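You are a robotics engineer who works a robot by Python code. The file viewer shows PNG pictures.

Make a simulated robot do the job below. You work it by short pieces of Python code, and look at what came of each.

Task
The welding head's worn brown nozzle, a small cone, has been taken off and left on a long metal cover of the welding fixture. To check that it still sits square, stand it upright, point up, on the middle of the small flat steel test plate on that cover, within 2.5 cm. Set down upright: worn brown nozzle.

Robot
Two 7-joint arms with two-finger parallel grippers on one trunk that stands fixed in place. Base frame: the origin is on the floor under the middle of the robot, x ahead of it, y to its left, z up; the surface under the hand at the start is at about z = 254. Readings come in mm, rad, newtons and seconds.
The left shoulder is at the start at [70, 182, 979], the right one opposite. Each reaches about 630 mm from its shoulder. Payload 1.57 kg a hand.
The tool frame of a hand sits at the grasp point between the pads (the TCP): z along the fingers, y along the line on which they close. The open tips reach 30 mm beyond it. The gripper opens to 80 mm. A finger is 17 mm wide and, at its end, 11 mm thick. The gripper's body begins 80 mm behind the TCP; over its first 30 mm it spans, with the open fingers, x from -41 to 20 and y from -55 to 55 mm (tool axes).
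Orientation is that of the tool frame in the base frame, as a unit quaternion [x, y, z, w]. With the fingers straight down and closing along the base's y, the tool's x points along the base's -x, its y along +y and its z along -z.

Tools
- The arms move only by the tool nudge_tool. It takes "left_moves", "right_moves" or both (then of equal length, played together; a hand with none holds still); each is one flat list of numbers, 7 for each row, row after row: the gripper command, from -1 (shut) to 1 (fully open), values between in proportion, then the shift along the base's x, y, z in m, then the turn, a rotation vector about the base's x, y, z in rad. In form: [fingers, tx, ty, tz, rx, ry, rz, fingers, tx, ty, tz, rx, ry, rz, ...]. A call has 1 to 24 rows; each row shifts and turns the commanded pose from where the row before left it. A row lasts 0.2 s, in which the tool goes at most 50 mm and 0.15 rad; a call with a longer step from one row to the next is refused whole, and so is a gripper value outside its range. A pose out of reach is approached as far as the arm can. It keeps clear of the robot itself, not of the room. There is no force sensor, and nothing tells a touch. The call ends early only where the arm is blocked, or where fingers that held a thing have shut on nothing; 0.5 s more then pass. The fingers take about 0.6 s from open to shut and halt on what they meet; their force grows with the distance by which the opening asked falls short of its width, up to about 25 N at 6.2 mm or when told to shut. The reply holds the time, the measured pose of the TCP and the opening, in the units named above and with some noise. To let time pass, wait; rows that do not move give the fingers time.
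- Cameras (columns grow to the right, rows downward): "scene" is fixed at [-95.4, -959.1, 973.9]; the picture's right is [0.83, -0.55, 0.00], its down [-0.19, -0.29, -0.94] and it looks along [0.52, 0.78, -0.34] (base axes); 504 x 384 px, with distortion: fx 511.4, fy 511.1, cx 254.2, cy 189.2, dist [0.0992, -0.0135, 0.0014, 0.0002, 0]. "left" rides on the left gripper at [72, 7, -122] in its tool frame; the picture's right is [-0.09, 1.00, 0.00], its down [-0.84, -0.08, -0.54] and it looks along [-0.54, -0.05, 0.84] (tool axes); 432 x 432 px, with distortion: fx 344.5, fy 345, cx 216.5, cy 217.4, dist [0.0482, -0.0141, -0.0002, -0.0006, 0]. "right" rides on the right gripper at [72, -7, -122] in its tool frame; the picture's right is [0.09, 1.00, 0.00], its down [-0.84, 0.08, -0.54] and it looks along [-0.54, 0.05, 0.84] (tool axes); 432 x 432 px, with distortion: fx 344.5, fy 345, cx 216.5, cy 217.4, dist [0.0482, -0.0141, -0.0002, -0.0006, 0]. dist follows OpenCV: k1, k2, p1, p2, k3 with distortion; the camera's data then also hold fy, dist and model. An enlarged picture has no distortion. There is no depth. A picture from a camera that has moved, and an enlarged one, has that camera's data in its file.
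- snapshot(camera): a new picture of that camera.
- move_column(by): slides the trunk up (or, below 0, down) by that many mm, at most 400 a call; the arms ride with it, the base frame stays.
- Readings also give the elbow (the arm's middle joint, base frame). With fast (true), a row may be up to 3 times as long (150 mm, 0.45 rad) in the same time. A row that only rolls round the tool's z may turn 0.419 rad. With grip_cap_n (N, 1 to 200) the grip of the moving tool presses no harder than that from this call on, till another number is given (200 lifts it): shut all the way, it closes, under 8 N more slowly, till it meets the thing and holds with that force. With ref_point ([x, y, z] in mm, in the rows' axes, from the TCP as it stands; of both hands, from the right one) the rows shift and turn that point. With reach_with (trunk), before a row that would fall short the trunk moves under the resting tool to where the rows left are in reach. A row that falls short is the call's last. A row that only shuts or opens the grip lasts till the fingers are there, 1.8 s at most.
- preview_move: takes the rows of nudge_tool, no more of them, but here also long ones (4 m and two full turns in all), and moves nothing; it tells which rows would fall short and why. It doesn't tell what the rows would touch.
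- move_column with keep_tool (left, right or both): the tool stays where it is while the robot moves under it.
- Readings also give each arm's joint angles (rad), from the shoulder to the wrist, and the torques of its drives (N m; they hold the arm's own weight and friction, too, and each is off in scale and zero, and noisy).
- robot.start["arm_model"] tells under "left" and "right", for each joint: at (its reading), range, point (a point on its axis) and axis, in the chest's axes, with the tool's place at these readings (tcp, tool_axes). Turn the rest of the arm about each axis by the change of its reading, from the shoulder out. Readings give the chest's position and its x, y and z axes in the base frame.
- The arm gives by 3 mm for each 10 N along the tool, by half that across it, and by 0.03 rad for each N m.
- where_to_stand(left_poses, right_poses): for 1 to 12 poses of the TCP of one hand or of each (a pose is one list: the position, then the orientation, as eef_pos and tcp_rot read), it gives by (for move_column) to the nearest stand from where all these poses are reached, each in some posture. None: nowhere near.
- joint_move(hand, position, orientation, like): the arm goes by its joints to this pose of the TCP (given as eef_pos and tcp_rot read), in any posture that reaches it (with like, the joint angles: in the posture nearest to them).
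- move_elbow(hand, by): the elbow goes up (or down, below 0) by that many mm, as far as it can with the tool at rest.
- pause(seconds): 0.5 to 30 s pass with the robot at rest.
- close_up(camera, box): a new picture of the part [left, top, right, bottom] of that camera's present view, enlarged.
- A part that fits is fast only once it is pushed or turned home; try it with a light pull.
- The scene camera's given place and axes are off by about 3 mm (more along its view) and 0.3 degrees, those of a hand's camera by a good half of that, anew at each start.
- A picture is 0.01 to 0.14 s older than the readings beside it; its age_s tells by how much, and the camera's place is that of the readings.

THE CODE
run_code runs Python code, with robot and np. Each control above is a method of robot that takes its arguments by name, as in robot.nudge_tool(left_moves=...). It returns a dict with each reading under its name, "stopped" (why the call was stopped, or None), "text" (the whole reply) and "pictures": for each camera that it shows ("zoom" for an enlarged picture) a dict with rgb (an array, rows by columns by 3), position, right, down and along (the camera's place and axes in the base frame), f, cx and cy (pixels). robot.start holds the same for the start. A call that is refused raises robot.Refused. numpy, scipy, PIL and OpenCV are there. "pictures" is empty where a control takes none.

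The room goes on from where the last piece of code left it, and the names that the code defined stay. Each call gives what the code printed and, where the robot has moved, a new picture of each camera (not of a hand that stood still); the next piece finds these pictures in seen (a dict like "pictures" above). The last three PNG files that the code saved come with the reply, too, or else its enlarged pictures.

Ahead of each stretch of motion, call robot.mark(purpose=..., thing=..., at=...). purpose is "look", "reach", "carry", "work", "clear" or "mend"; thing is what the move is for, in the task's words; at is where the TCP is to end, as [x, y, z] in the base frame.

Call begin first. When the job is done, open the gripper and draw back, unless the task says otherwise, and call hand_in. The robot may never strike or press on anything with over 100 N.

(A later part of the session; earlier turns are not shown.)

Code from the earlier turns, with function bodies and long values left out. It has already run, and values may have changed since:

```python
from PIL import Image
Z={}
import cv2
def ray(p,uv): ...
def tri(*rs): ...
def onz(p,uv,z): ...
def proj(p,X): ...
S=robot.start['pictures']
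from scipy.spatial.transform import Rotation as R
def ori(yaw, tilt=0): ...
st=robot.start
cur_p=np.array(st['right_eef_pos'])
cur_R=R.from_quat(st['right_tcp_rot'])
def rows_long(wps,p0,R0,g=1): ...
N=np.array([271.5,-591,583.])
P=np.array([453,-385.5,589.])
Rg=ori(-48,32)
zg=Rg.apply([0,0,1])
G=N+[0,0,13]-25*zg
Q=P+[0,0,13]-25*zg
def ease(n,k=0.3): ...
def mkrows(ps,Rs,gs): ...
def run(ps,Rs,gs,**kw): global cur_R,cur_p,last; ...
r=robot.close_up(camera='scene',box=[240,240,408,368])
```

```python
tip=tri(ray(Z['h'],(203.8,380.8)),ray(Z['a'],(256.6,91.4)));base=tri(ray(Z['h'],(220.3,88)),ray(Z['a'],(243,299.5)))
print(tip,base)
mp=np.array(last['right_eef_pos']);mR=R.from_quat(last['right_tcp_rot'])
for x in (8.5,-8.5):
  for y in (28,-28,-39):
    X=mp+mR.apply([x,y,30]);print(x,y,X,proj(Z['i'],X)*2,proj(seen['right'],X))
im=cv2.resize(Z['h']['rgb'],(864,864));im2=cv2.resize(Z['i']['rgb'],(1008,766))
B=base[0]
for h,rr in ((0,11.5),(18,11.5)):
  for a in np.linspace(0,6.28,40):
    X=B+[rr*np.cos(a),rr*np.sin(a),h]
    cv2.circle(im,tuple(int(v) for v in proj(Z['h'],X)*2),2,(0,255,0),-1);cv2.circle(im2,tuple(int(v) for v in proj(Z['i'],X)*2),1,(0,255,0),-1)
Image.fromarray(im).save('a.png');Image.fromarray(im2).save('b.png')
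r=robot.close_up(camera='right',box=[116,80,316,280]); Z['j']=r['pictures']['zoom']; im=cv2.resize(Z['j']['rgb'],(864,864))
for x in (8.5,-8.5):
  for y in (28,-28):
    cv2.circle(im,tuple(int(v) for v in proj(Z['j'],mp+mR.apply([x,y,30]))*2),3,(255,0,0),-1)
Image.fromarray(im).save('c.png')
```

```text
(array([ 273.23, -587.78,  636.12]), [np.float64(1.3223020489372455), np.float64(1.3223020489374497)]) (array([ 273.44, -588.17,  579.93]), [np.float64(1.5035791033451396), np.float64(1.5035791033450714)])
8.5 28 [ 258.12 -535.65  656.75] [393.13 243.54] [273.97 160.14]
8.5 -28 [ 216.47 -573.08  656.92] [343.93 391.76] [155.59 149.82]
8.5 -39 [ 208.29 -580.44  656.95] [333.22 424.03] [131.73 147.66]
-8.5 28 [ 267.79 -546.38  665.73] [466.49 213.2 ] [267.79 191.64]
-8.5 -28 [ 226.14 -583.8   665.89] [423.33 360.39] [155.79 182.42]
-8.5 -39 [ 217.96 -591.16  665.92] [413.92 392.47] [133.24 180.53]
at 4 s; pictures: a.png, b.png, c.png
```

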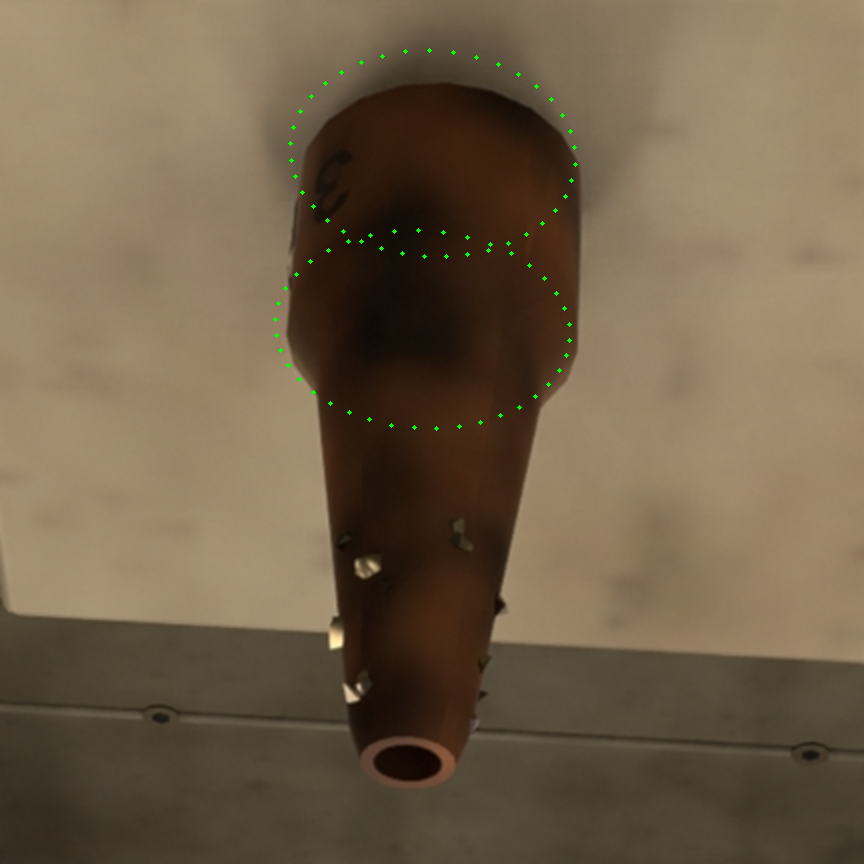

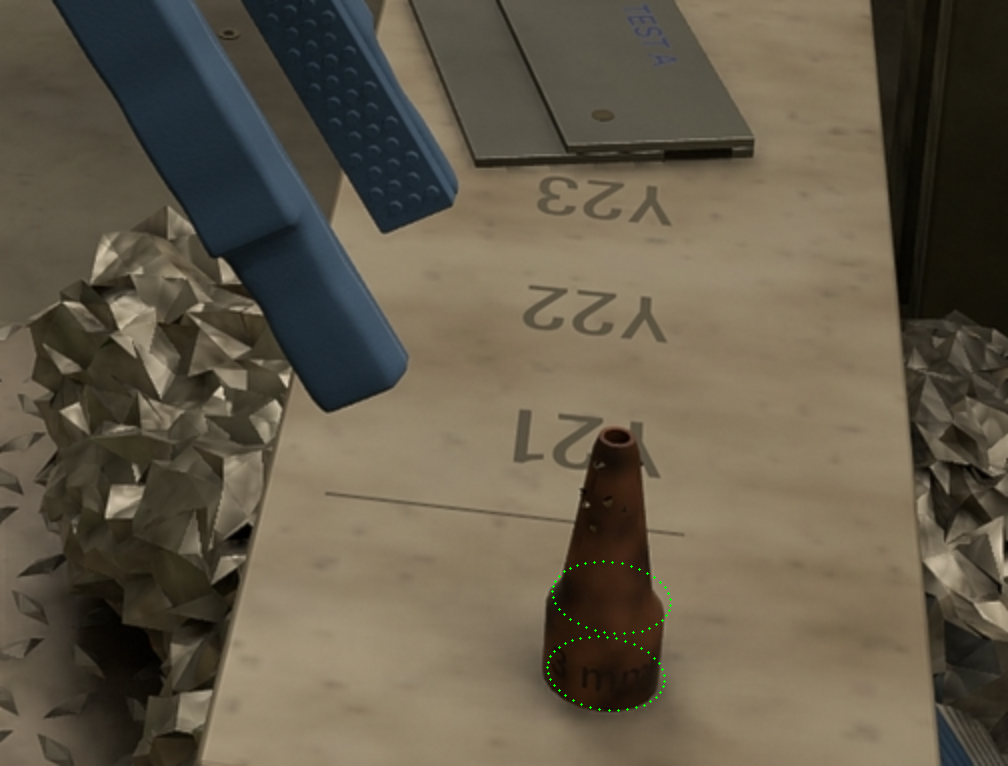

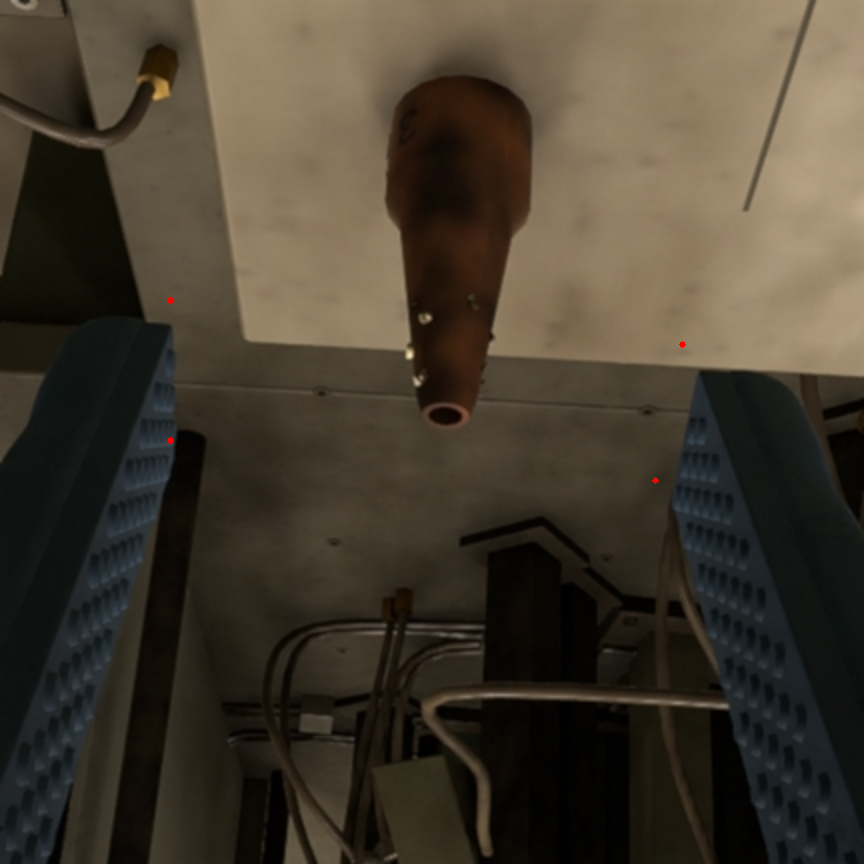

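```python
from scipy.optimize import least_squares
def adj(p,d):
    q=dict(p);M=np.array([p['right'],p['down'],p['along']]).T
    q['position']=p['position']+M@d[:3];M2=M@R.from_rotvec(d[3:]).as_matrix()
    q['right'],q['down'],q['along']=M2.T;return q
# params: scene6,right6,left6, nozzle x,y, zc, H, plate x,y,yaw,L,W,off,t, fingerlen, halfopen, halfw
def unpack(v): return v[:6],v[6:12],v[12:18],v[18:]
def plate_pt(w,a,b,lvl):
    x,y,yaw=w[4:7];e1=np.array([np.cos(yaw),np.sin(yaw),0]);e2=np.array([np.sin(yaw),-np.cos(yaw),0])
    return np.array([x,y,w[2]+lvl*w[10]])+a*e1+b*e2
extra=[]
mp1,mR1=mp.copy(),mR
def res(v,verbose=False):
    ds,dr,dl,w=unpack(v);D={'s':ds,'r':dr,'l':dl};o=[]
    def ob(k,c,X,uv,sig):
        p=adj(Z[k],D[c]);e=(proj(p,X)-np.array(uv))*np.linalg.norm(X-p['position'])/p['f']
        if verbose:print(k,uv,e)
        o.extend(e/sig)
    nb=np.array([w[0],w[1],w[2]]);nt=nb+[0,0,w[3]];L,W,off=w[7:10]
    ob('a','s',nt,(256.6,91.4),.3);ob('a','s',nb,(243,299.5),.5);ob('h','r',nt,(203.8,380.8),.4);ob('h','r',nb,(220.3,91),.6)
    for X,u,vv,ww in [(plate_pt(w,L/2,-W/2-off,1),(93,101.5),(318,166),(327,308)),(plate_pt(w,L/2,-W/2,2),(166,91),(285,213),(289,474)),(plate_pt(w,L/2,W/2,2),(315.5,86),(223,296),(237,768))]:
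        ob('b','s',X,u,.4);ob('c','r',X,vv,1.2);ob('d','l',X,(ww[0]/2,ww[1]/2),1.2)
    ob('b','s',plate_pt(w,-L/2,W/2,2),(416,259.5),.4);ob('b','s',plate_pt(w,-L/2,-W/2,2),(247.5,265.5),.4);ob('b','s',plate_pt(w,-L/2,-W/2-off,1),(164.5,277.7),.4)
    ob('b','s',plate_pt(w,-L/2,W/2,0),(415.3,276.7),.3)
    fl,ho,hw=w[11:14];F=lambda x,y:mp1+mR1.apply([x*hw,y*ho,fl])
    ob('i','s',F(1,1),(192,117),.6);ob('i','s',F(-1,1),(226.5,102),.6)
    ob('j','r',F(1,1),(350,185),.5);ob('j','r',F(1,-1),(86,162.5),.5);ob('j','r',F(-1,1),(335.5,251),.8)
    o.extend(ds/[3,3,5,.005,.005,.005]);o.extend(dr/[1.7,1.7,3,.003,.003,.003]);o.extend(dl/[1.7,1.7,3,.003,.003,.003])
    o.extend([(fl-30)/.6,(ho-28)/.5,(hw-8.3)/.5])
    return np.array(o)
v0=np.r_[np.zeros(18),273,-588,581,56,456,-389,1.06,120,50,24,3,30,28,8.5]
sol=least_squares(res,v0,x_scale='jac');res(sol.x,True)
cov=np.linalg.inv(sol.jac.T@sol.jac)
np.set_printoptions(precision=3,suppress=True)
print(unpack(sol.x),np.sqrt(np.diag(cov))[18:],sol.cost)
```

```text
a (256.6, 91.4) [0.05 0.08]
a (243, 299.5) [-0.12 -0.42]
h (203.8, 380.8) [-0.07  0.14]
h (220.3, 91) [-0.05 -0.19]
b (93, 101.5) [0.08 0.04]
c (318, 166) [ 0.27 -0.34]
d (163.5, 154.0) [ 0.22 -0.  ]
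b (166, 91) [0.07 0.03]
c (285, 213) [ 0.26 -0.16]
d (144.5, 237.0) [ 0.1  -0.04]
b (315.5, 86) [-0.05  0.05]
c (223, 296) [ 0.27 -0.13]
d (118.5, 384.0) [-0.12 -0.14]
b (416, 259.5) [ 0.19 -0.13]
b (247.5, 265.5) [-0.04 -0.01]
b (164.5, 277.7) [-0.03 -0.02]
b (415.3, 276.7) [-0.05  0.08]
i (192, 117) [-0.31 -0.01]
i (226.5, 102) [0.04 0.11]
j (350, 185) [-0.22 -0.03]
j (86, 162.5) [ 0.12 -0.05]
j (335.5, 251) [ 0.05 -0.17]
(array([ 0.149,  0.214,  5.186, -0.003,  0.005,  0.002]), array([-1.159, -2.247,  1.94 ,  0.002,  0.001, -0.   ]), array([ 0.452, -0.419,  0.863,  0.001,  0.001,  0.   ]), array([ 273.842, -589.232,  578.253,   55.542,  459.557, -389.333,
          1.061,  118.918,   49.599,   24.027,    2.916,   29.883,
         28.401,    8.145])) [0.557 0.545 0.927 0.586 1.065 0.856 0.004 0.706 0.411 0.396 0.202 0.574
 0.343 0.267] 4.822359618689412
at 4 s; pictures: none, as the robot has not moved
```

```python
ds,dr,dl,w=unpack(sol.x)
N=np.array([w[0],w[1],w[2]]);hd=np.array([np.cos(np.radians(-48)),np.sin(np.radians(-48)),0])
G=N-11.5*hd+[0,0,35]
offs=cur_p-mp1
Gc=G+offs
s=ease(7)
robot.mark(purpose='reach',thing='worn brown nozzle',at=[float(x) for x in G])
run([cur_p+(Gc-cur_p)*u for u in s],[Rg]*7,[0.4]*7);print(G)
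r=robot.close_up(camera='scene',box=[280,280,400,372]); Z['k']=r['pictures']['zoom']; Image.fromarray(Z['k']['rgb']).resize((1008,768),Image.LANCZOS).save('a.png')
r=robot.close_up(camera='right',box=[116,100,316,300]); Z['l']=r['pictures']['zoom']; Image.fromarray(Z['l']['rgb']).resize((864,864),Image.LANCZOS).save('b.png')
print(proj(adj(Z['l'],dr),N+[0,0,w[3]])*2)
```

```text
time: 5.9
left_eef_pos: [276.9, -31.3, 881.6]
left_tcp_rot: [-0.001, 1.0, 0.002, 0.0]
left_gripper_width: 79.9
left_joint angles: [1.637, -0.035, -1.117, 1.672, 1.693, -2.012, 1.752]
left_joint torques: [5.5, 0.05, 2.81, -0.09, 0.04, 0.04, -0.06]
left_elbow: [286.4, 153.1, 1001.9]
right_eef_pos: [266.3, -580.9, 614.5]
right_tcp_rot: [0.391, 0.878, -0.113, 0.25]
right_gripper_width: 56.0
right_joint angles: [0.88, 1.473, -1.915, 1.082, 1.506, -0.147, 0.794]
right_joint torques: [2.07, 3.94, 1.28, -1.02, -0.07, 0.45, -0.02]
right_elbow: [99.3, -397.0, 945.5]
right joints allow a turn about the tool's z of: [2.269, -4.189]
trunk travel left (down, up): [-617.0, 323.0]
chest position: [1.6, -3.0, 979.2]
chest axes: [[1.0, 0.0, -0.0018], [0.0, 1.0, 0.0026], [0.0018, -0.0026, 1.0]]
cmd [ 267.042 -580.467  615.738] rot err [-0.01   0.217 -0.058]
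[ 266.147 -580.686  613.253]
[433.882 700.881]
at 6 s; pictures: scene, right, a.png, b.png
```

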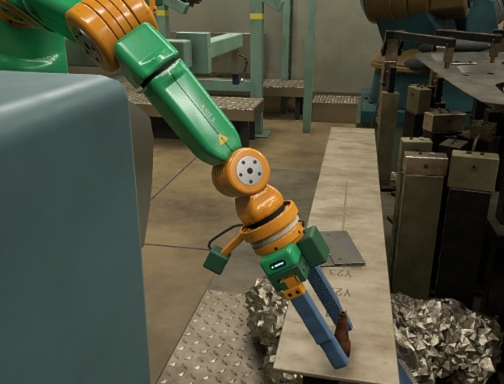

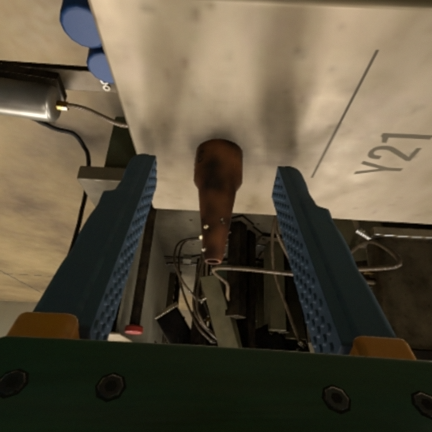

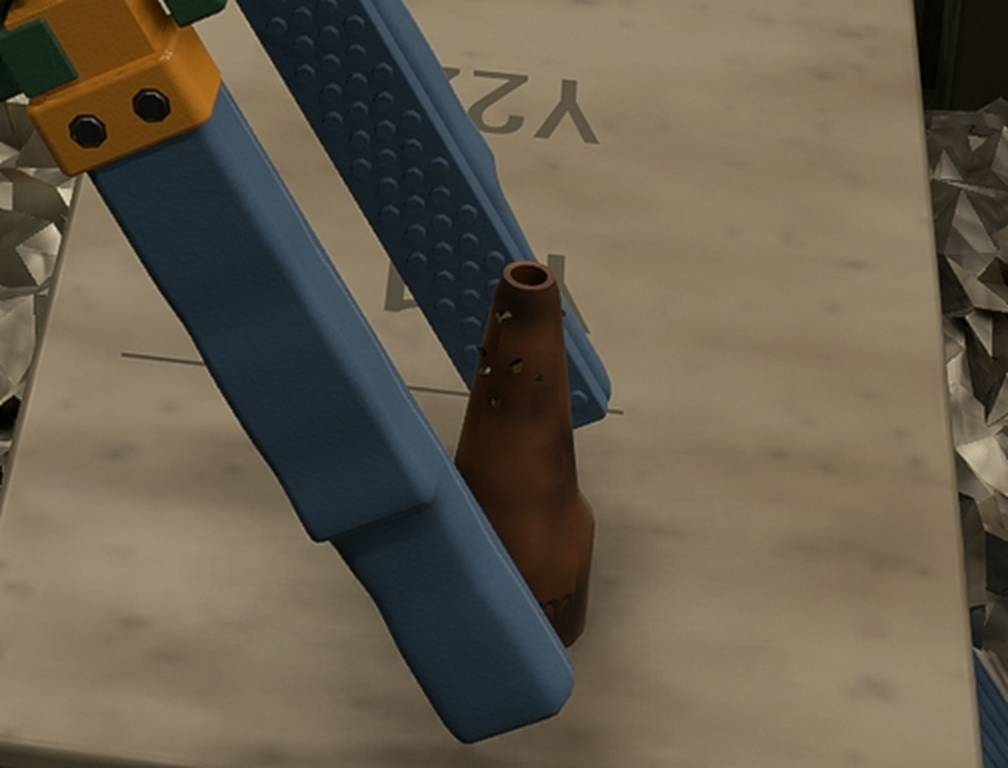

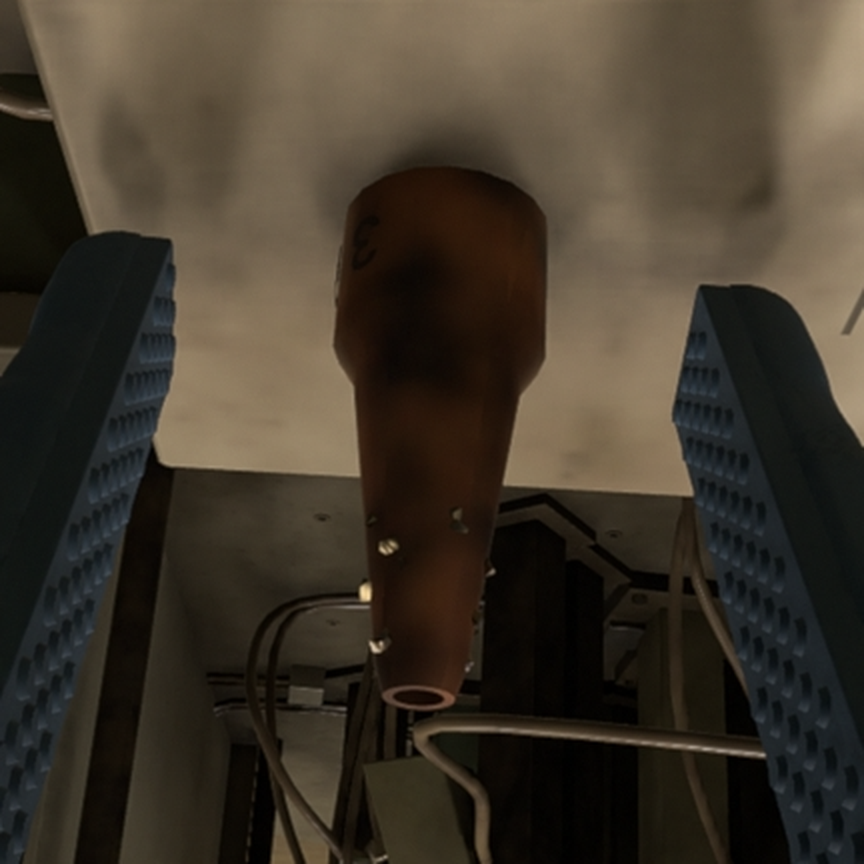

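```python
run([cur_p],[Rg],[-1],grip_cap_n=16)
gp=np.array(last['right_eef_pos'])
r=robot.close_up(camera='scene',box=[280,280,400,372]); Z['m']=r['pictures']['zoom']; Image.fromarray(Z['m']['rgb']).resize((1008,768),Image.LANCZOS).save('a.png')
r=robot.close_up(camera='right',box=[116,100,316,300]); Z['n']=r['pictures']['zoom']; Image.fromarray(Z['n']['rgb']).resize((864,864),Image.LANCZOS).save('b.png')
```

```text
time: 7.7
left_eef_pos: [276.9, -29.3, 881.3]
left_tcp_rot: [-0.001, 1.0, 0.002, 0.0]
left_gripper_width: 79.9
left_joint angles: [1.637, -0.035, -1.117, 1.672, 1.693, -2.012, 1.752]
left_joint torques: [5.44, 0.33, 2.79, -0.17, 0.06, 0.03, -0.05]
left_elbow: [286.4, 153.1, 1001.9]
right_eef_pos: [265.5, -579.3, 616.6]
right_tcp_rot: [0.392, 0.878, -0.113, 0.25]
right_gripper_width: 21.7
right_joint angles: [0.88, 1.48, -1.913, 1.093, 1.491, -0.143, 0.81]
right_joint torques: [2.34, 3.65, 1.35, -1.21, -0.13, 0.56, 0.0]
right_elbow: [96.2, -398.3, 948.2]
right joints allow a turn about the tool's z of: [2.269, -4.189]
trunk travel left (down, up): [-617.0, 323.0]
chest position: [1.6, -3.0, 979.2]
chest axes: [[1.0, 0.0, -0.0018], [0.0, 1.0, 0.0027], [0.0018, -0.0027, 1.0]]
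cmd [ 267.042 -580.467  615.738] rot err [ 0.019  0.204 -0.158]
at 8 s; pictures: scene, right, a.png, b.png
```

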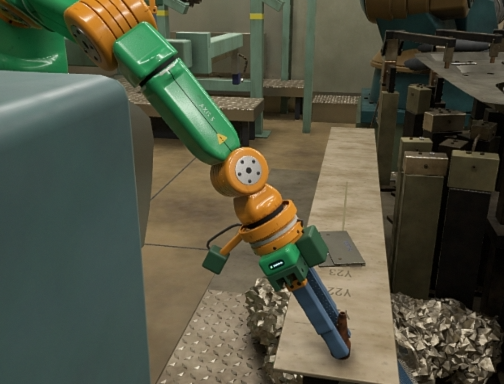

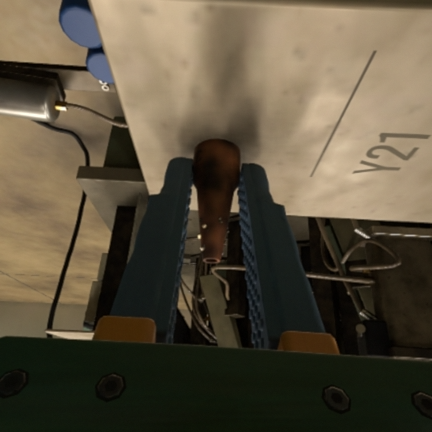

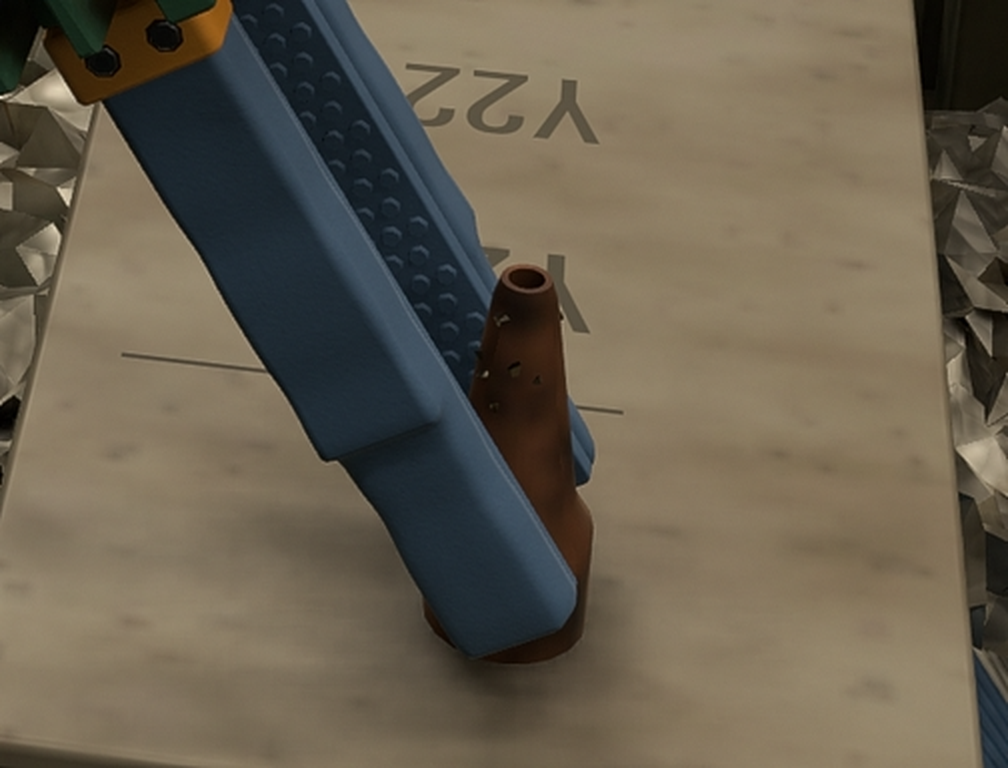

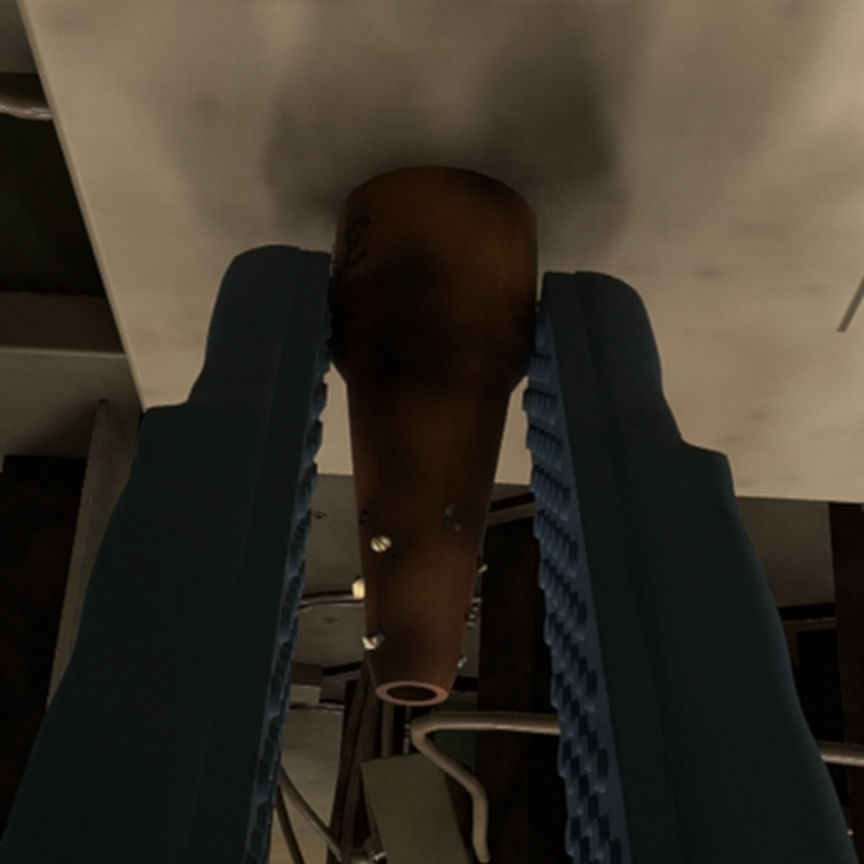

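```python
T=plate_pt(w,0,-6,2);Mid=plate_pt(w,0,-w[9]/2,2);print(T,Mid)
Qc=Gc+(T-N)
p0=cur_p.copy();p3=Qc+[0,0,14];p1=p0+[0,0,70];p2=p3+[0,0,55]
uu=np.linspace(0,1,400)[:,None];C=(1-uu)**3*p0+3*uu*(1-uu)**2*p1+3*uu**2*(1-uu)*p2+uu**3*p3
L=np.r_[0,np.cumsum(np.linalg.norm(np.diff(C,axis=0),axis=1))];s=ease(15,0.4)*L[-1]
ps=np.array([np.interp(s,L,C[:,i]) for i in range(3)]).T
pv=robot.preview_move(right_moves=mkrows(ps,[Rg]*15,[-1]*15));print(pv['text'])
if 'every row is in reach' in pv['text']:
    robot.mark(purpose='carry',thing='worn brown nozzle',at=[float(x) for x in Qc])
    run(ps,[Rg]*15,[-1]*15)
    r=robot.close_up(camera='scene',box=[285,195,385,272]); Z['o']=r['pictures']['zoom']; Image.fromarray(Z['o']['rgb']).resize((1008,766),Image.LANCZOS).save('a.png')
    r=robot.close_up(camera='right',box=[116,100,316,300]); Z['p']=r['pictures']['zoom']; Image.fromarray(Z['p']['rgb']).resize((864,864),Image.LANCZOS).save('b.png')
    r=robot.close_up(camera='right',box=[66,0,366,300]); Z['q']=r['pictures']['zoom']; Image.fromarray(Z['q']['rgb']).resize((864,864),Image.LANCZOS).save('c.png')
```

```text
[ 454.321 -386.402  584.085] [ 449.074 -383.465  584.085]
every row is in reach
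time: 10.1
left_eef_pos: [277.1, -29.1, 881.3]
left_tcp_rot: [-0.001, 1.0, 0.001, 0.0]
left_gripper_width: 79.9
left_joint angles: [1.639, -0.037, -1.117, 1.672, 1.693, -2.012, 1.754]
left_joint torques: [5.2, 0.42, 2.97, -0.32, 0.08, 0.01, -0.03]
left_elbow: [284.0, 156.9, 1003.2]
right_eef_pos: [356.5, -477.2, 674.9]
right_tcp_rot: [0.392, 0.878, -0.114, 0.252]
right_gripper_width: 0.1
right_joint angles: [1.094, 1.482, -1.635, 1.625, 0.829, -0.829, 1.414]
right_joint torques: [3.68, 2.83, 2.18, 0.22, -0.33, 0.16, -0.04]
right_elbow: [104.1, -399.2, 960.5]
right joints allow a turn about the tool's z of: [1.571, -4.363]
trunk travel left (down, up): [-617.0, 323.0]
chest position: [2.5, -3.4, 978.8]
chest axes: [[1.0, 0.0, -0.0023], [0.0, 1.0, 0.0022], [0.0023, -0.0022, 1.0]]
stopped in row 8 (right hand): the held thing left the tool; the commanded pose is now the measured one
cmd [ 447.522 -377.637  635.57 ] rot err [-0.171  0.048 -0.162]
at 10 s; pictures: scene, right, a.png, b.png, c.png
```

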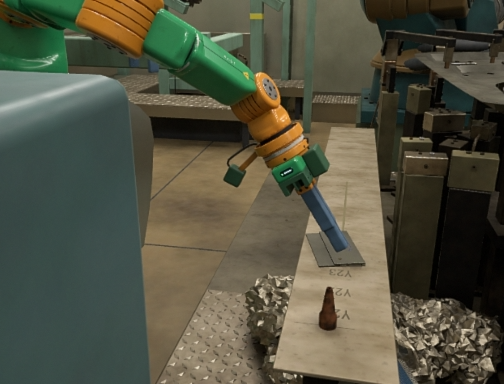

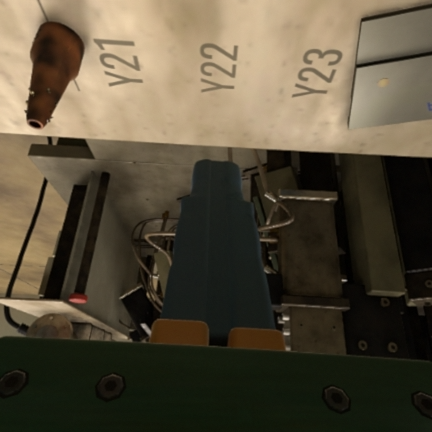

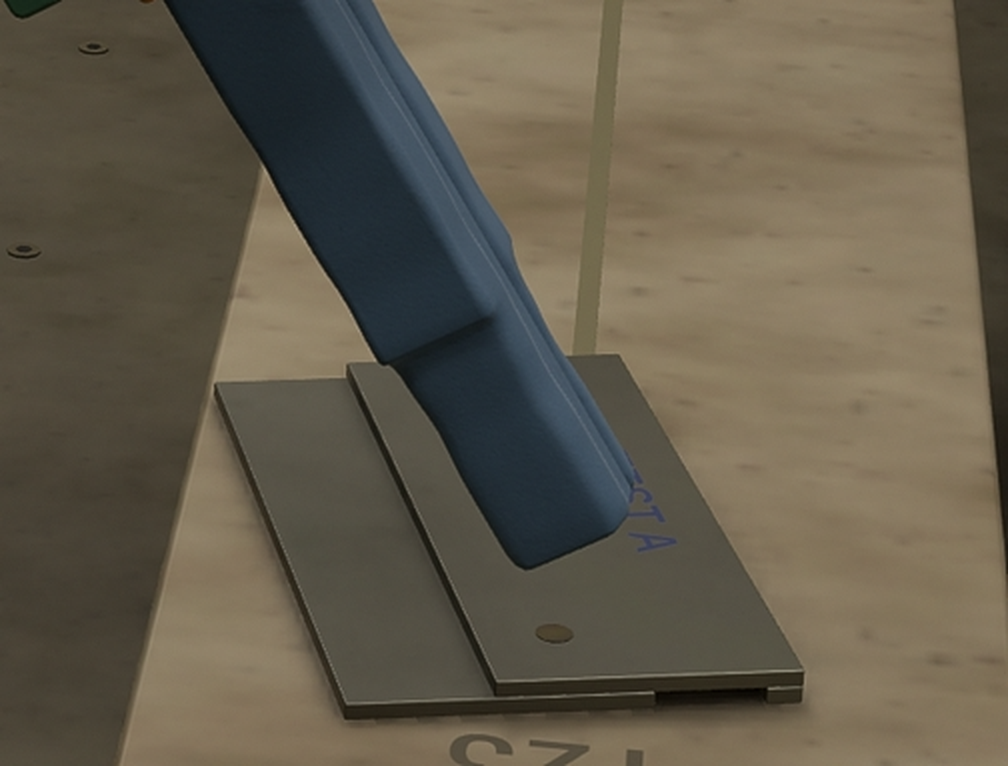

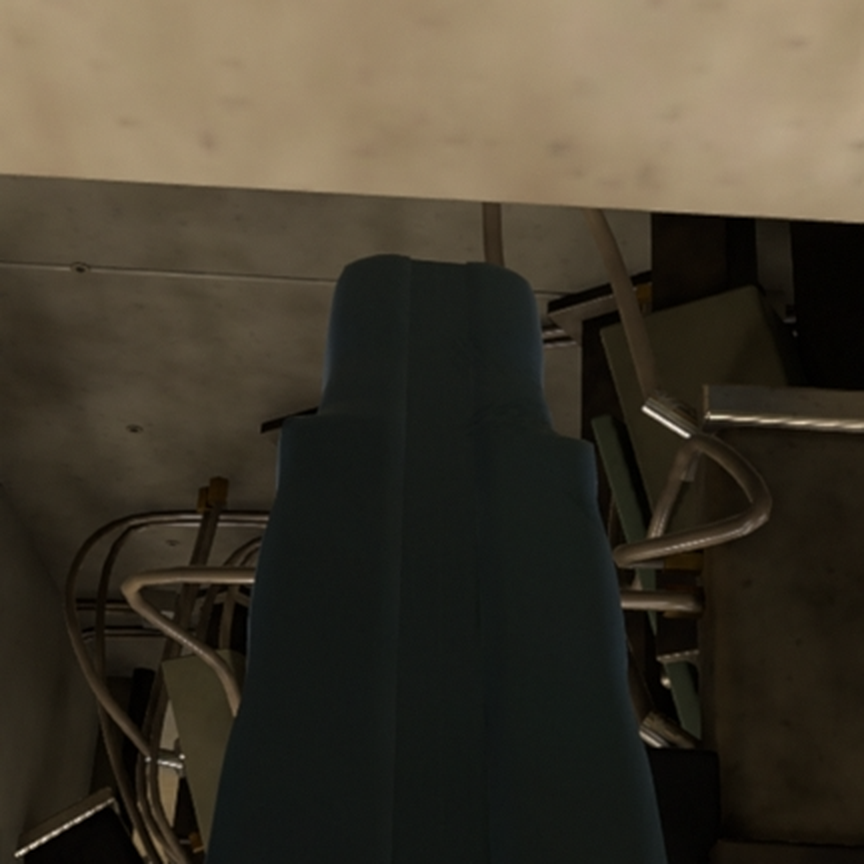

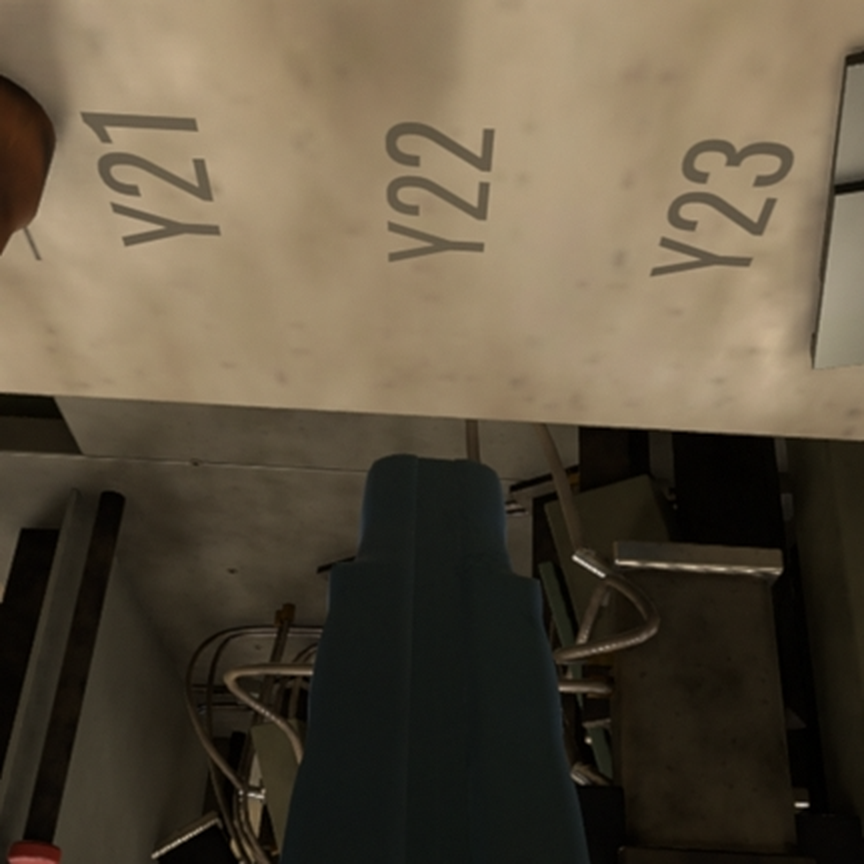

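```python
cur_p=np.array(last['right_eef_pos']);cur_R=R.from_quat(last['right_tcp_rot'])
r=robot.close_up(camera='scene',box=[285,275,375,343]); Z['r']=r['pictures']['zoom']; Image.fromarray(Z['r']['rgb']).resize((1008,766),Image.LANCZOS).save('a.png');print(Z['r']['rgb'].shape)
r=robot.close_up(camera='right',box=[0,10,130,140]); Z['s']=r['pictures']['zoom']; Image.fromarray(Z['s']['rgb']).resize((864,864),Image.LANCZOS).save('b.png')
N2=onz(adj(seen['scene'],ds),(327.5,325),w[2]);print(N2)
for yaw in (-48,-40,-55):
  for tilt in (45,52,60,70):
    Rn=ori(yaw,tilt);zn=Rn.apply([0,0,1]);G2=N2+[0,0,17]-18*zn;Q2=G2+T-N2
    r=robot.preview_move(right_moves=rows_long([(G2-60*zn+[0,0,25],Rn),(G2,Rn),(G2+[0,0,20],Rn),(Q2+[0,0,14],Rn),(Q2,Rn),(Q2-90*zn,Rn)],cur_p,cur_R));print(yaw,tilt,r['text'])
```

```text
(383, 504, 3)
[ 298.481 -538.889  578.253]
-48 45 every row is in reach
-48 52 every row is in reach
-48 60 every row is in reach
-48 70 every row is in reach
-40 45 every row is in reach
-40 52 every row is in reach
-40 60 every row is in reach
-40 70 every row is in reach
-55 45 every row is in reach
-55 52 every row is in reach
-55 60 every row is in reach
-55 70 every row is in reach
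at 10 s; pictures: scene, a.png, b.png
```

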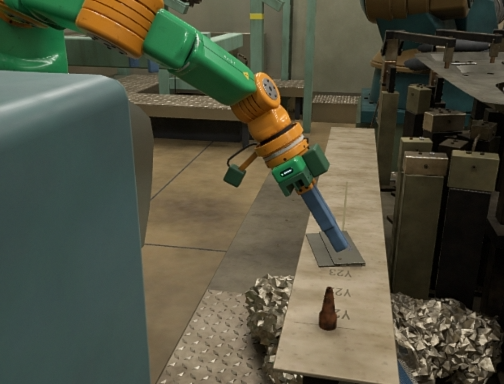

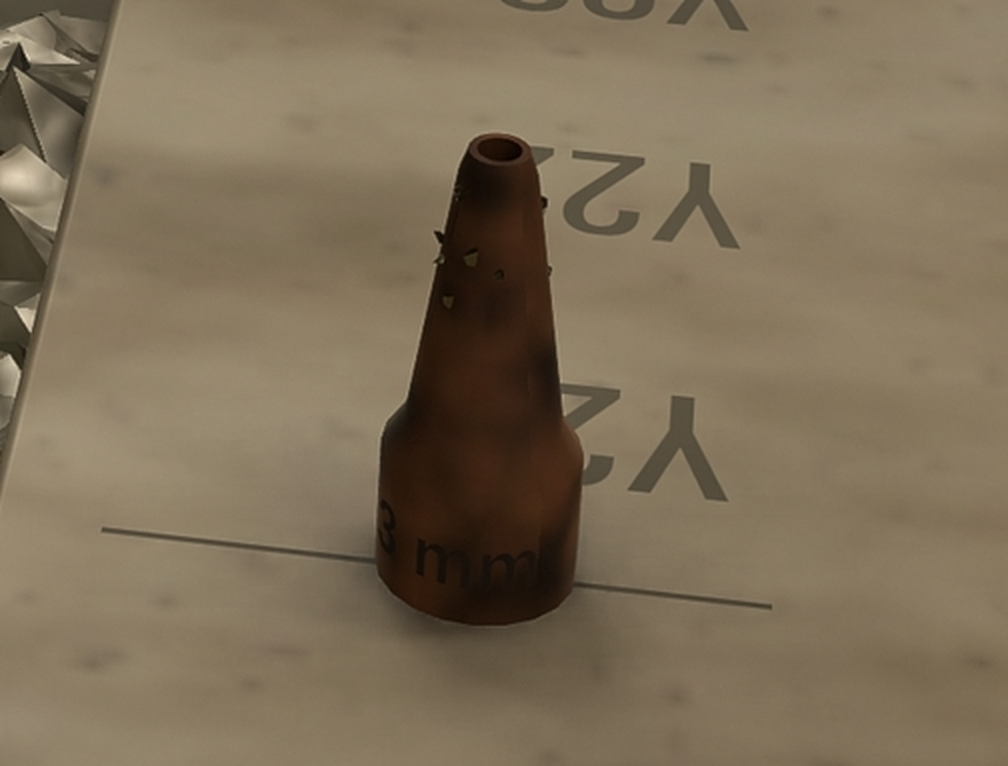

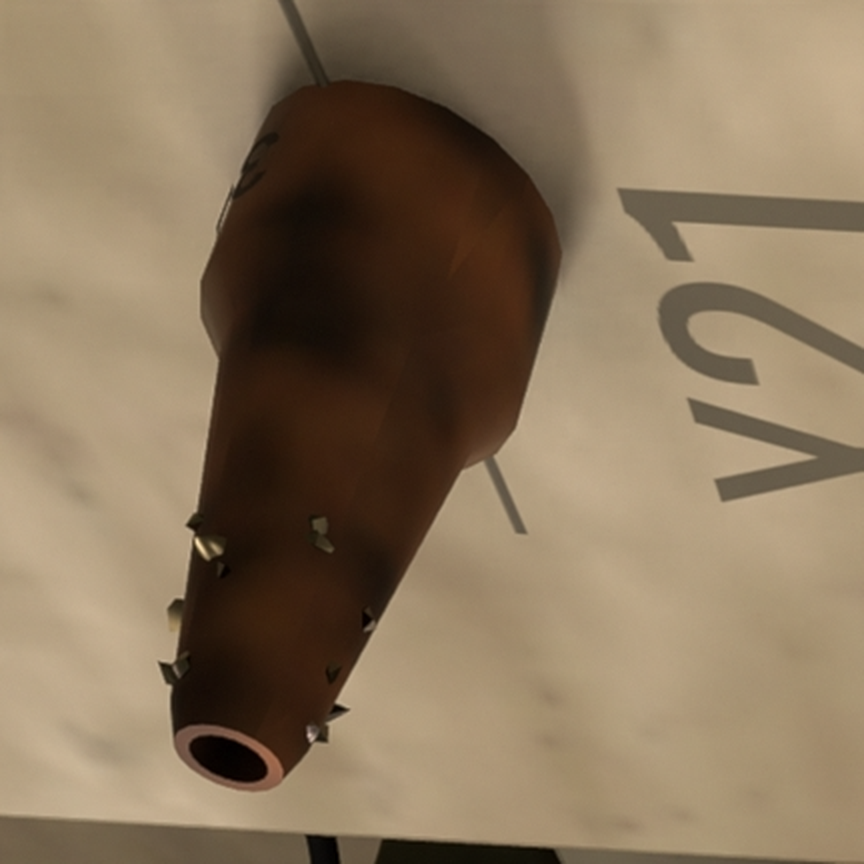

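```python
t=tri(ray(adj(Z['r'],ds),(249.5,74.7)),ray(adj(Z['s'],dr),(114,378.5)));print(t)
print(onz(adj(Z['r'],ds),(249.5,74.7),w[2]+w[3]),onz(adj(Z['r'],ds),(238,286),w[2]))
A=S['scene']['rgb'].astype(float);B=seen['scene']['rgb'].astype(float)
d=cv2.GaussianBlur(B.mean(2),(0,0),1.5)/cv2.GaussianBlur(A.mean(2),(0,0),1.5)
Image.fromarray(np.clip(128+(d-1)*800,0,255).astype('uint8')).resize((1008,768)).save('a.png')
# foil heights from the two hand cameras at the start
sift=cv2.SIFT_create(contrastThreshold=0.02)
g1=cv2.cvtColor(S['right']['rgb'],cv2.COLOR_RGB2GRAY);g2=cv2.cvtColor(S['left']['rgb'],cv2.COLOR_RGB2GRAY)
k1,d1=sift.detectAndCompute(g1,None);k2,d2=sift.detectAndCompute(g2,None)
for m,n in cv2.BFMatcher().knnMatch(d1,d2,k=2):
    if m.distance<0.8*n.distance:
        X,e=tri(ray(adj(S['right'],dr),k1[m.queryIdx].pt),ray(adj(S['left'],dl),k2[m.trainIdx].pt))
        if e[0]<2 and X[2]>280:print(np.round(k1[m.queryIdx].pt),X.round())
r=robot.close_up(camera='scene',box=[0,0,252,192]); Image.fromarray(r['pictures']['zoom']['rgb']).resize((1008,768),Image.LANCZOS).save('b.png')
```

```text
(array([ 298.188, -539.673,  633.533]), [np.float64(0.4619493752315858), np.float64(0.46194937523147767)])
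[ 297.216 -540.217  633.795] [ 297.266 -540.415  578.253]
[128. 128.] [ 382. -405.  389.]
[129. 133.] [ 393. -404.  388.]
[131.  83.] [ 319. -404.  355.]
[132.  88.] [ 326. -404.  355.]
[133. 127.] [ 380. -397.  389.]
[136. 141.] [ 406. -394.  388.]
[142. 109.] [ 357. -386.  365.]
[149. 111.] [ 359. -374.  365.]
[150. 261.] [ 512. -340.  578.]
[156. 128.] [ 383. -360.  379.]
[157. 124.] [ 377. -360.  373.]
[158. 111.] [ 358. -359.  363.]
[158. 149.] [ 421. -356.  376.]
[160. 162.] [ 444. -353.  382.]
[162. 148.] [ 417. -350.  378.]
[163. 157.] [ 435. -347.  378.]
[166. 139.] [ 403. -343.  375.]
[169. 155.] [ 430. -337.  377.]
[172. 123.] [ 375. -335.  364.]
[172. 123.] [ 375. -335.  364.]
[178. 154.] [ 428. -321.  375.]
[194. 152.] [ 423. -293.  369.]
[206. 173.] [ 456. -267.  385.]
[215. 147.] [ 415. -256.  360.]
[220. 165.] [ 441. -244.  379.]
[225. 327.] [ 646. -215.  575.]
[227. 160.] [ 434. -230.  368.]
[231. 157.] [ 430. -223.  363.]
[235. 173.] [ 460. -211.  364.]
[236. 164.] [ 444. -212.  359.]
[237. 158.] [ 432. -211.  358.]
[238. 211.] [ 533. -198.  383.]
[238. 144.] [ 411. -212.  346.]
[242. 159.] [ 434. -202.  354.]
[242. 167.] [ 451. -198.  356.]
[243. 203.] [ 512. -190.  384.]
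[247. 205.] [ 515. -183.  387.]
[247. 156.] [ 429. -192.  350.]
[255. 193.] [ 494. -170.  373.]
[256. 167.] [ 450. -172.  350.]
[257. 163.] [ 440. -172.  352.]
[260. 159.] [ 439. -165.  339.]
[261. 184.] [ 478. -159.  365.]
[262. 252.] [ 666. -123.  337.]
[265. 259.] [ 684. -111.  336.]
[266. 252.] [ 669. -111.  330.]
[267. 266.] [ 710. -101.  330.]
[271. 188.] [ 483. -139.  368.]
[271. 182.] [ 471. -141.  367.]
[274. 167.] [ 455. -133.  333.]
[284. 263.] [707. -60. 320.]
[285. 270.] [728. -54. 323.]
[285. 233.] [618. -76. 322.]
[285. 181.] [ 466. -114.  367.]
at 10 s; pictures: a.png, b.png
```

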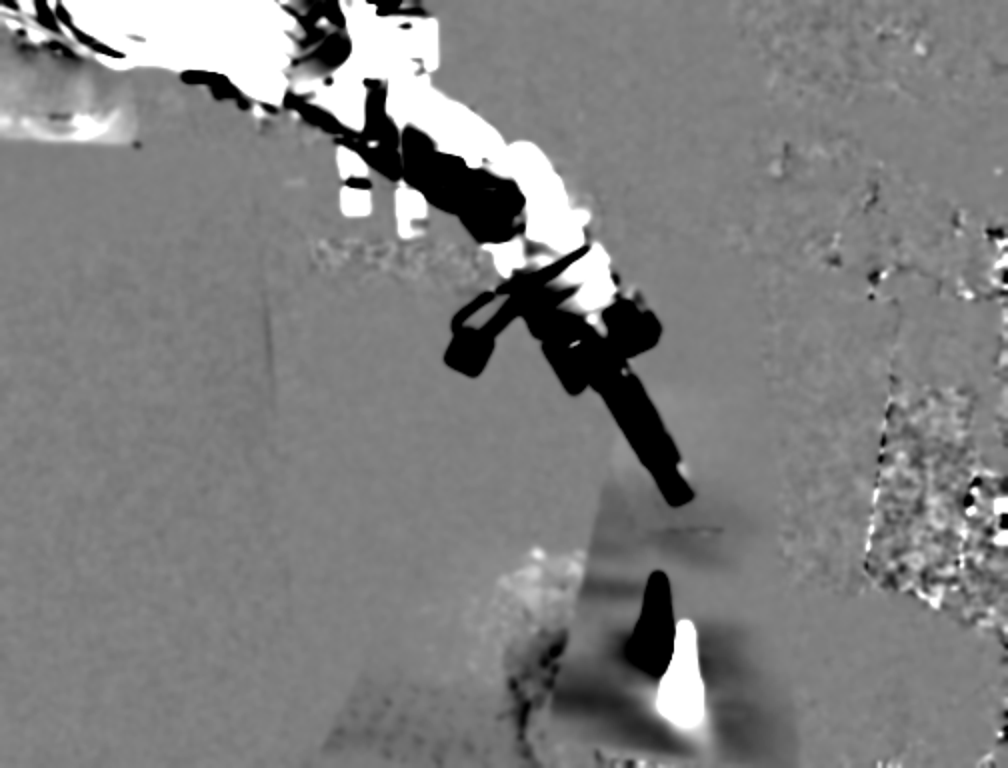

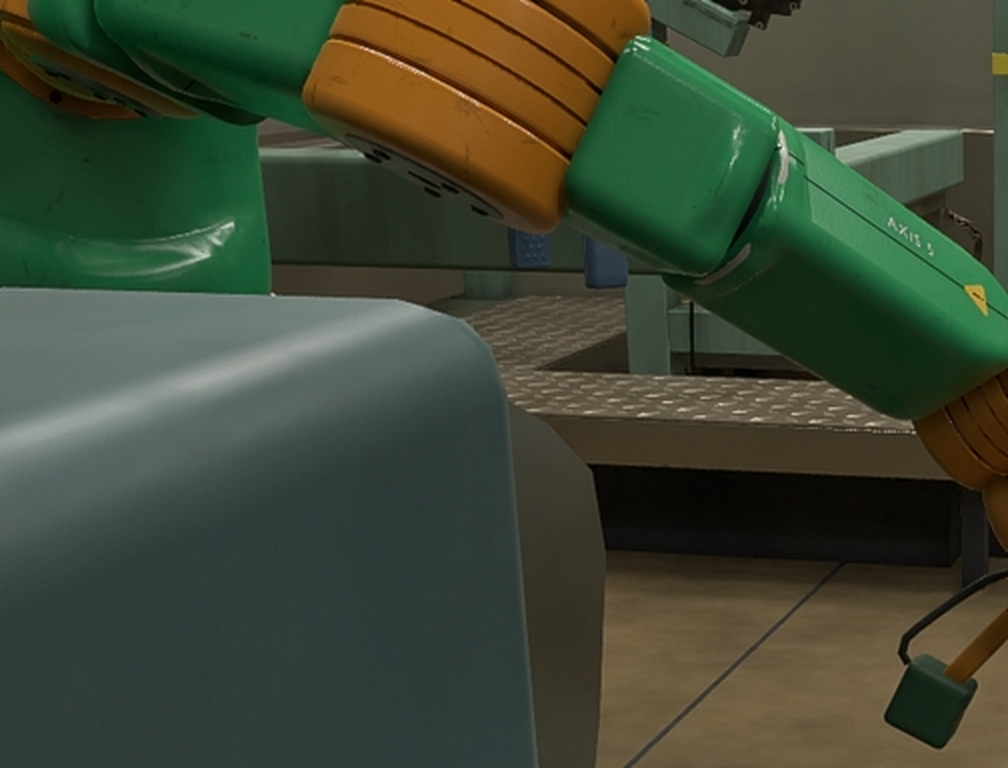

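```python
N2=np.array([297.6,-540.1,w[2]])
Rn=ori(-58,65);zn=Rn.apply([0,0,1]);hn=np.array([np.cos(np.radians(-58)),np.sin(np.radians(-58)),0])
G2=N2-15*hn+[0,0,23]
pre2=G2-32*hn+[0,0,24]
def bez(p0,p1,p2,p3,n,k=.3):
    uu=np.linspace(0,1,400)[:,None];C=(1-uu)**3*p0+3*uu*(1-uu)**2*p1+3*uu**2*(1-uu)*p2+uu**3*p3
    L=np.r_[0,np.cumsum(np.linalg.norm(np.diff(C,axis=0),axis=1))];s=ease(n,k)*L[-1]
    return np.array([np.interp(s,L,C[:,i]) for i in range(3)]).T
p2=pre2-28*hn+[0,0,35];ps=bez(cur_p,(cur_p+p2)/2+[0,0,5],p2,pre2,10)
rv=(Rn*cur_R.inv()).as_rotvec();Rs=[R.from_rotvec(rv*u)*cur_R for u in ease(10)]
for p,Rr in zip(ps,Rs):
    pts=np.array([p+Rr.apply([x,y,z]) for x in(-8.5,8.5) for y in(-39,-28,28,39) for z in (30,10,-10)])
    dd=np.hypot(np.linalg.norm(pts[:,:2]-N2[:2],axis=1),np.maximum(0,pts[:,2]-634));print(p.round(),dd.min().round())
pv=robot.preview_move(right_moves=mkrows(ps,Rs,[.4]*10));print(pv['text'])
if 'every row is in reach' in pv['text']:
    robot.mark(purpose='mend',thing='worn brown nozzle',at=[float(x) for x in G2])
    run(ps,Rs,[.4]*10)
    r=robot.close_up(camera='scene',box=[255,255,375,346]); Z['t']=r['pictures']['zoom']; im=np.array(Image.fromarray(Z['t']['rgb']).resize((1008,766),Image.LANCZOS))
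    mp=np.array(last['right_eef_pos']);mR=R.from_quat(last['right_tcp_rot'])
    for x in (8.2,-8.2):
        cv2.circle(im,tuple(int(v) for v in proj(adj(Z['t'],ds),mp+mR.apply([x,28.4,30]))*2),3,(255,0,0),-1)
    Image.fromarray(im).save('a.png')
    r=robot.close_up(camera='right',box=[116,100,316,300]); Z['u']=r['pictures']['zoom']; im=np.array(Image.fromarray(Z['u']['rgb']).resize((864,864),Image.LANCZOS))
    for h in (0,18,w[3]): cv2.circle(im,tuple(int(v) for v in proj(adj(Z['u'],dr),N2+[0,0,h])*2),3,(0,255,0),-1)
    Image.fromarray(im).save('b.png')
```

```text
[ 354. -477.  675.] 46.0
[ 345. -477.  674.] 40.0
[ 331. -477.  673.] 32.0
[ 314. -478.  670.] 27.0
[ 298. -479.  665.] 28.0
[ 283. -481.  658.] 31.0
[ 272. -487.  646.] 35.0
[ 270. -494.  634.] 35.0
[ 272. -499.  627.] 33.0
[ 273. -500.  625.] 32.0
every row is in reach
time: 13.2
left_eef_pos: [276.9, -29.2, 881.3]
left_tcp_rot: [-0.001, 1.0, 0.002, 0.0]
left_gripper_width: 79.9
left_joint angles: [1.639, -0.038, -1.117, 1.67, 1.693, -2.011, 1.752]
left_joint torques: [5.38, -0.04, 2.71, -0.4, 0.03, 0.03, -0.06]
left_elbow: [284.0, 156.9, 1003.2]
right_eef_pos: [272.8, -499.8, 624.7]
right_tcp_rot: [0.409, 0.738, -0.261, 0.469]
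right_gripper_width: 55.7
right_joint angles: [0.641, 1.257, -1.923, 1.613, -0.26, -1.319, 2.73]
right_joint torques: [1.85, 3.71, 0.91, 0.0, -0.34, -0.99, -0.04]
right_elbow: [115.5, -384.7, 903.5]
right joints allow a turn about the tool's z of: [0.349, -5.934]
trunk travel left (down, up): [-617.0, 323.0]
chest position: [2.1, -3.3, 978.8]
chest axes: [[1.0, 0.0, -0.0018], [0.0, 1.0, 0.0022], [0.0018, -0.0022, 1.0]]
cmd [ 272.694 -500.242  625.253] rot err [ 0.017  0.118 -0.049]
at 13 s; pictures: scene, right, a.png, b.png
```

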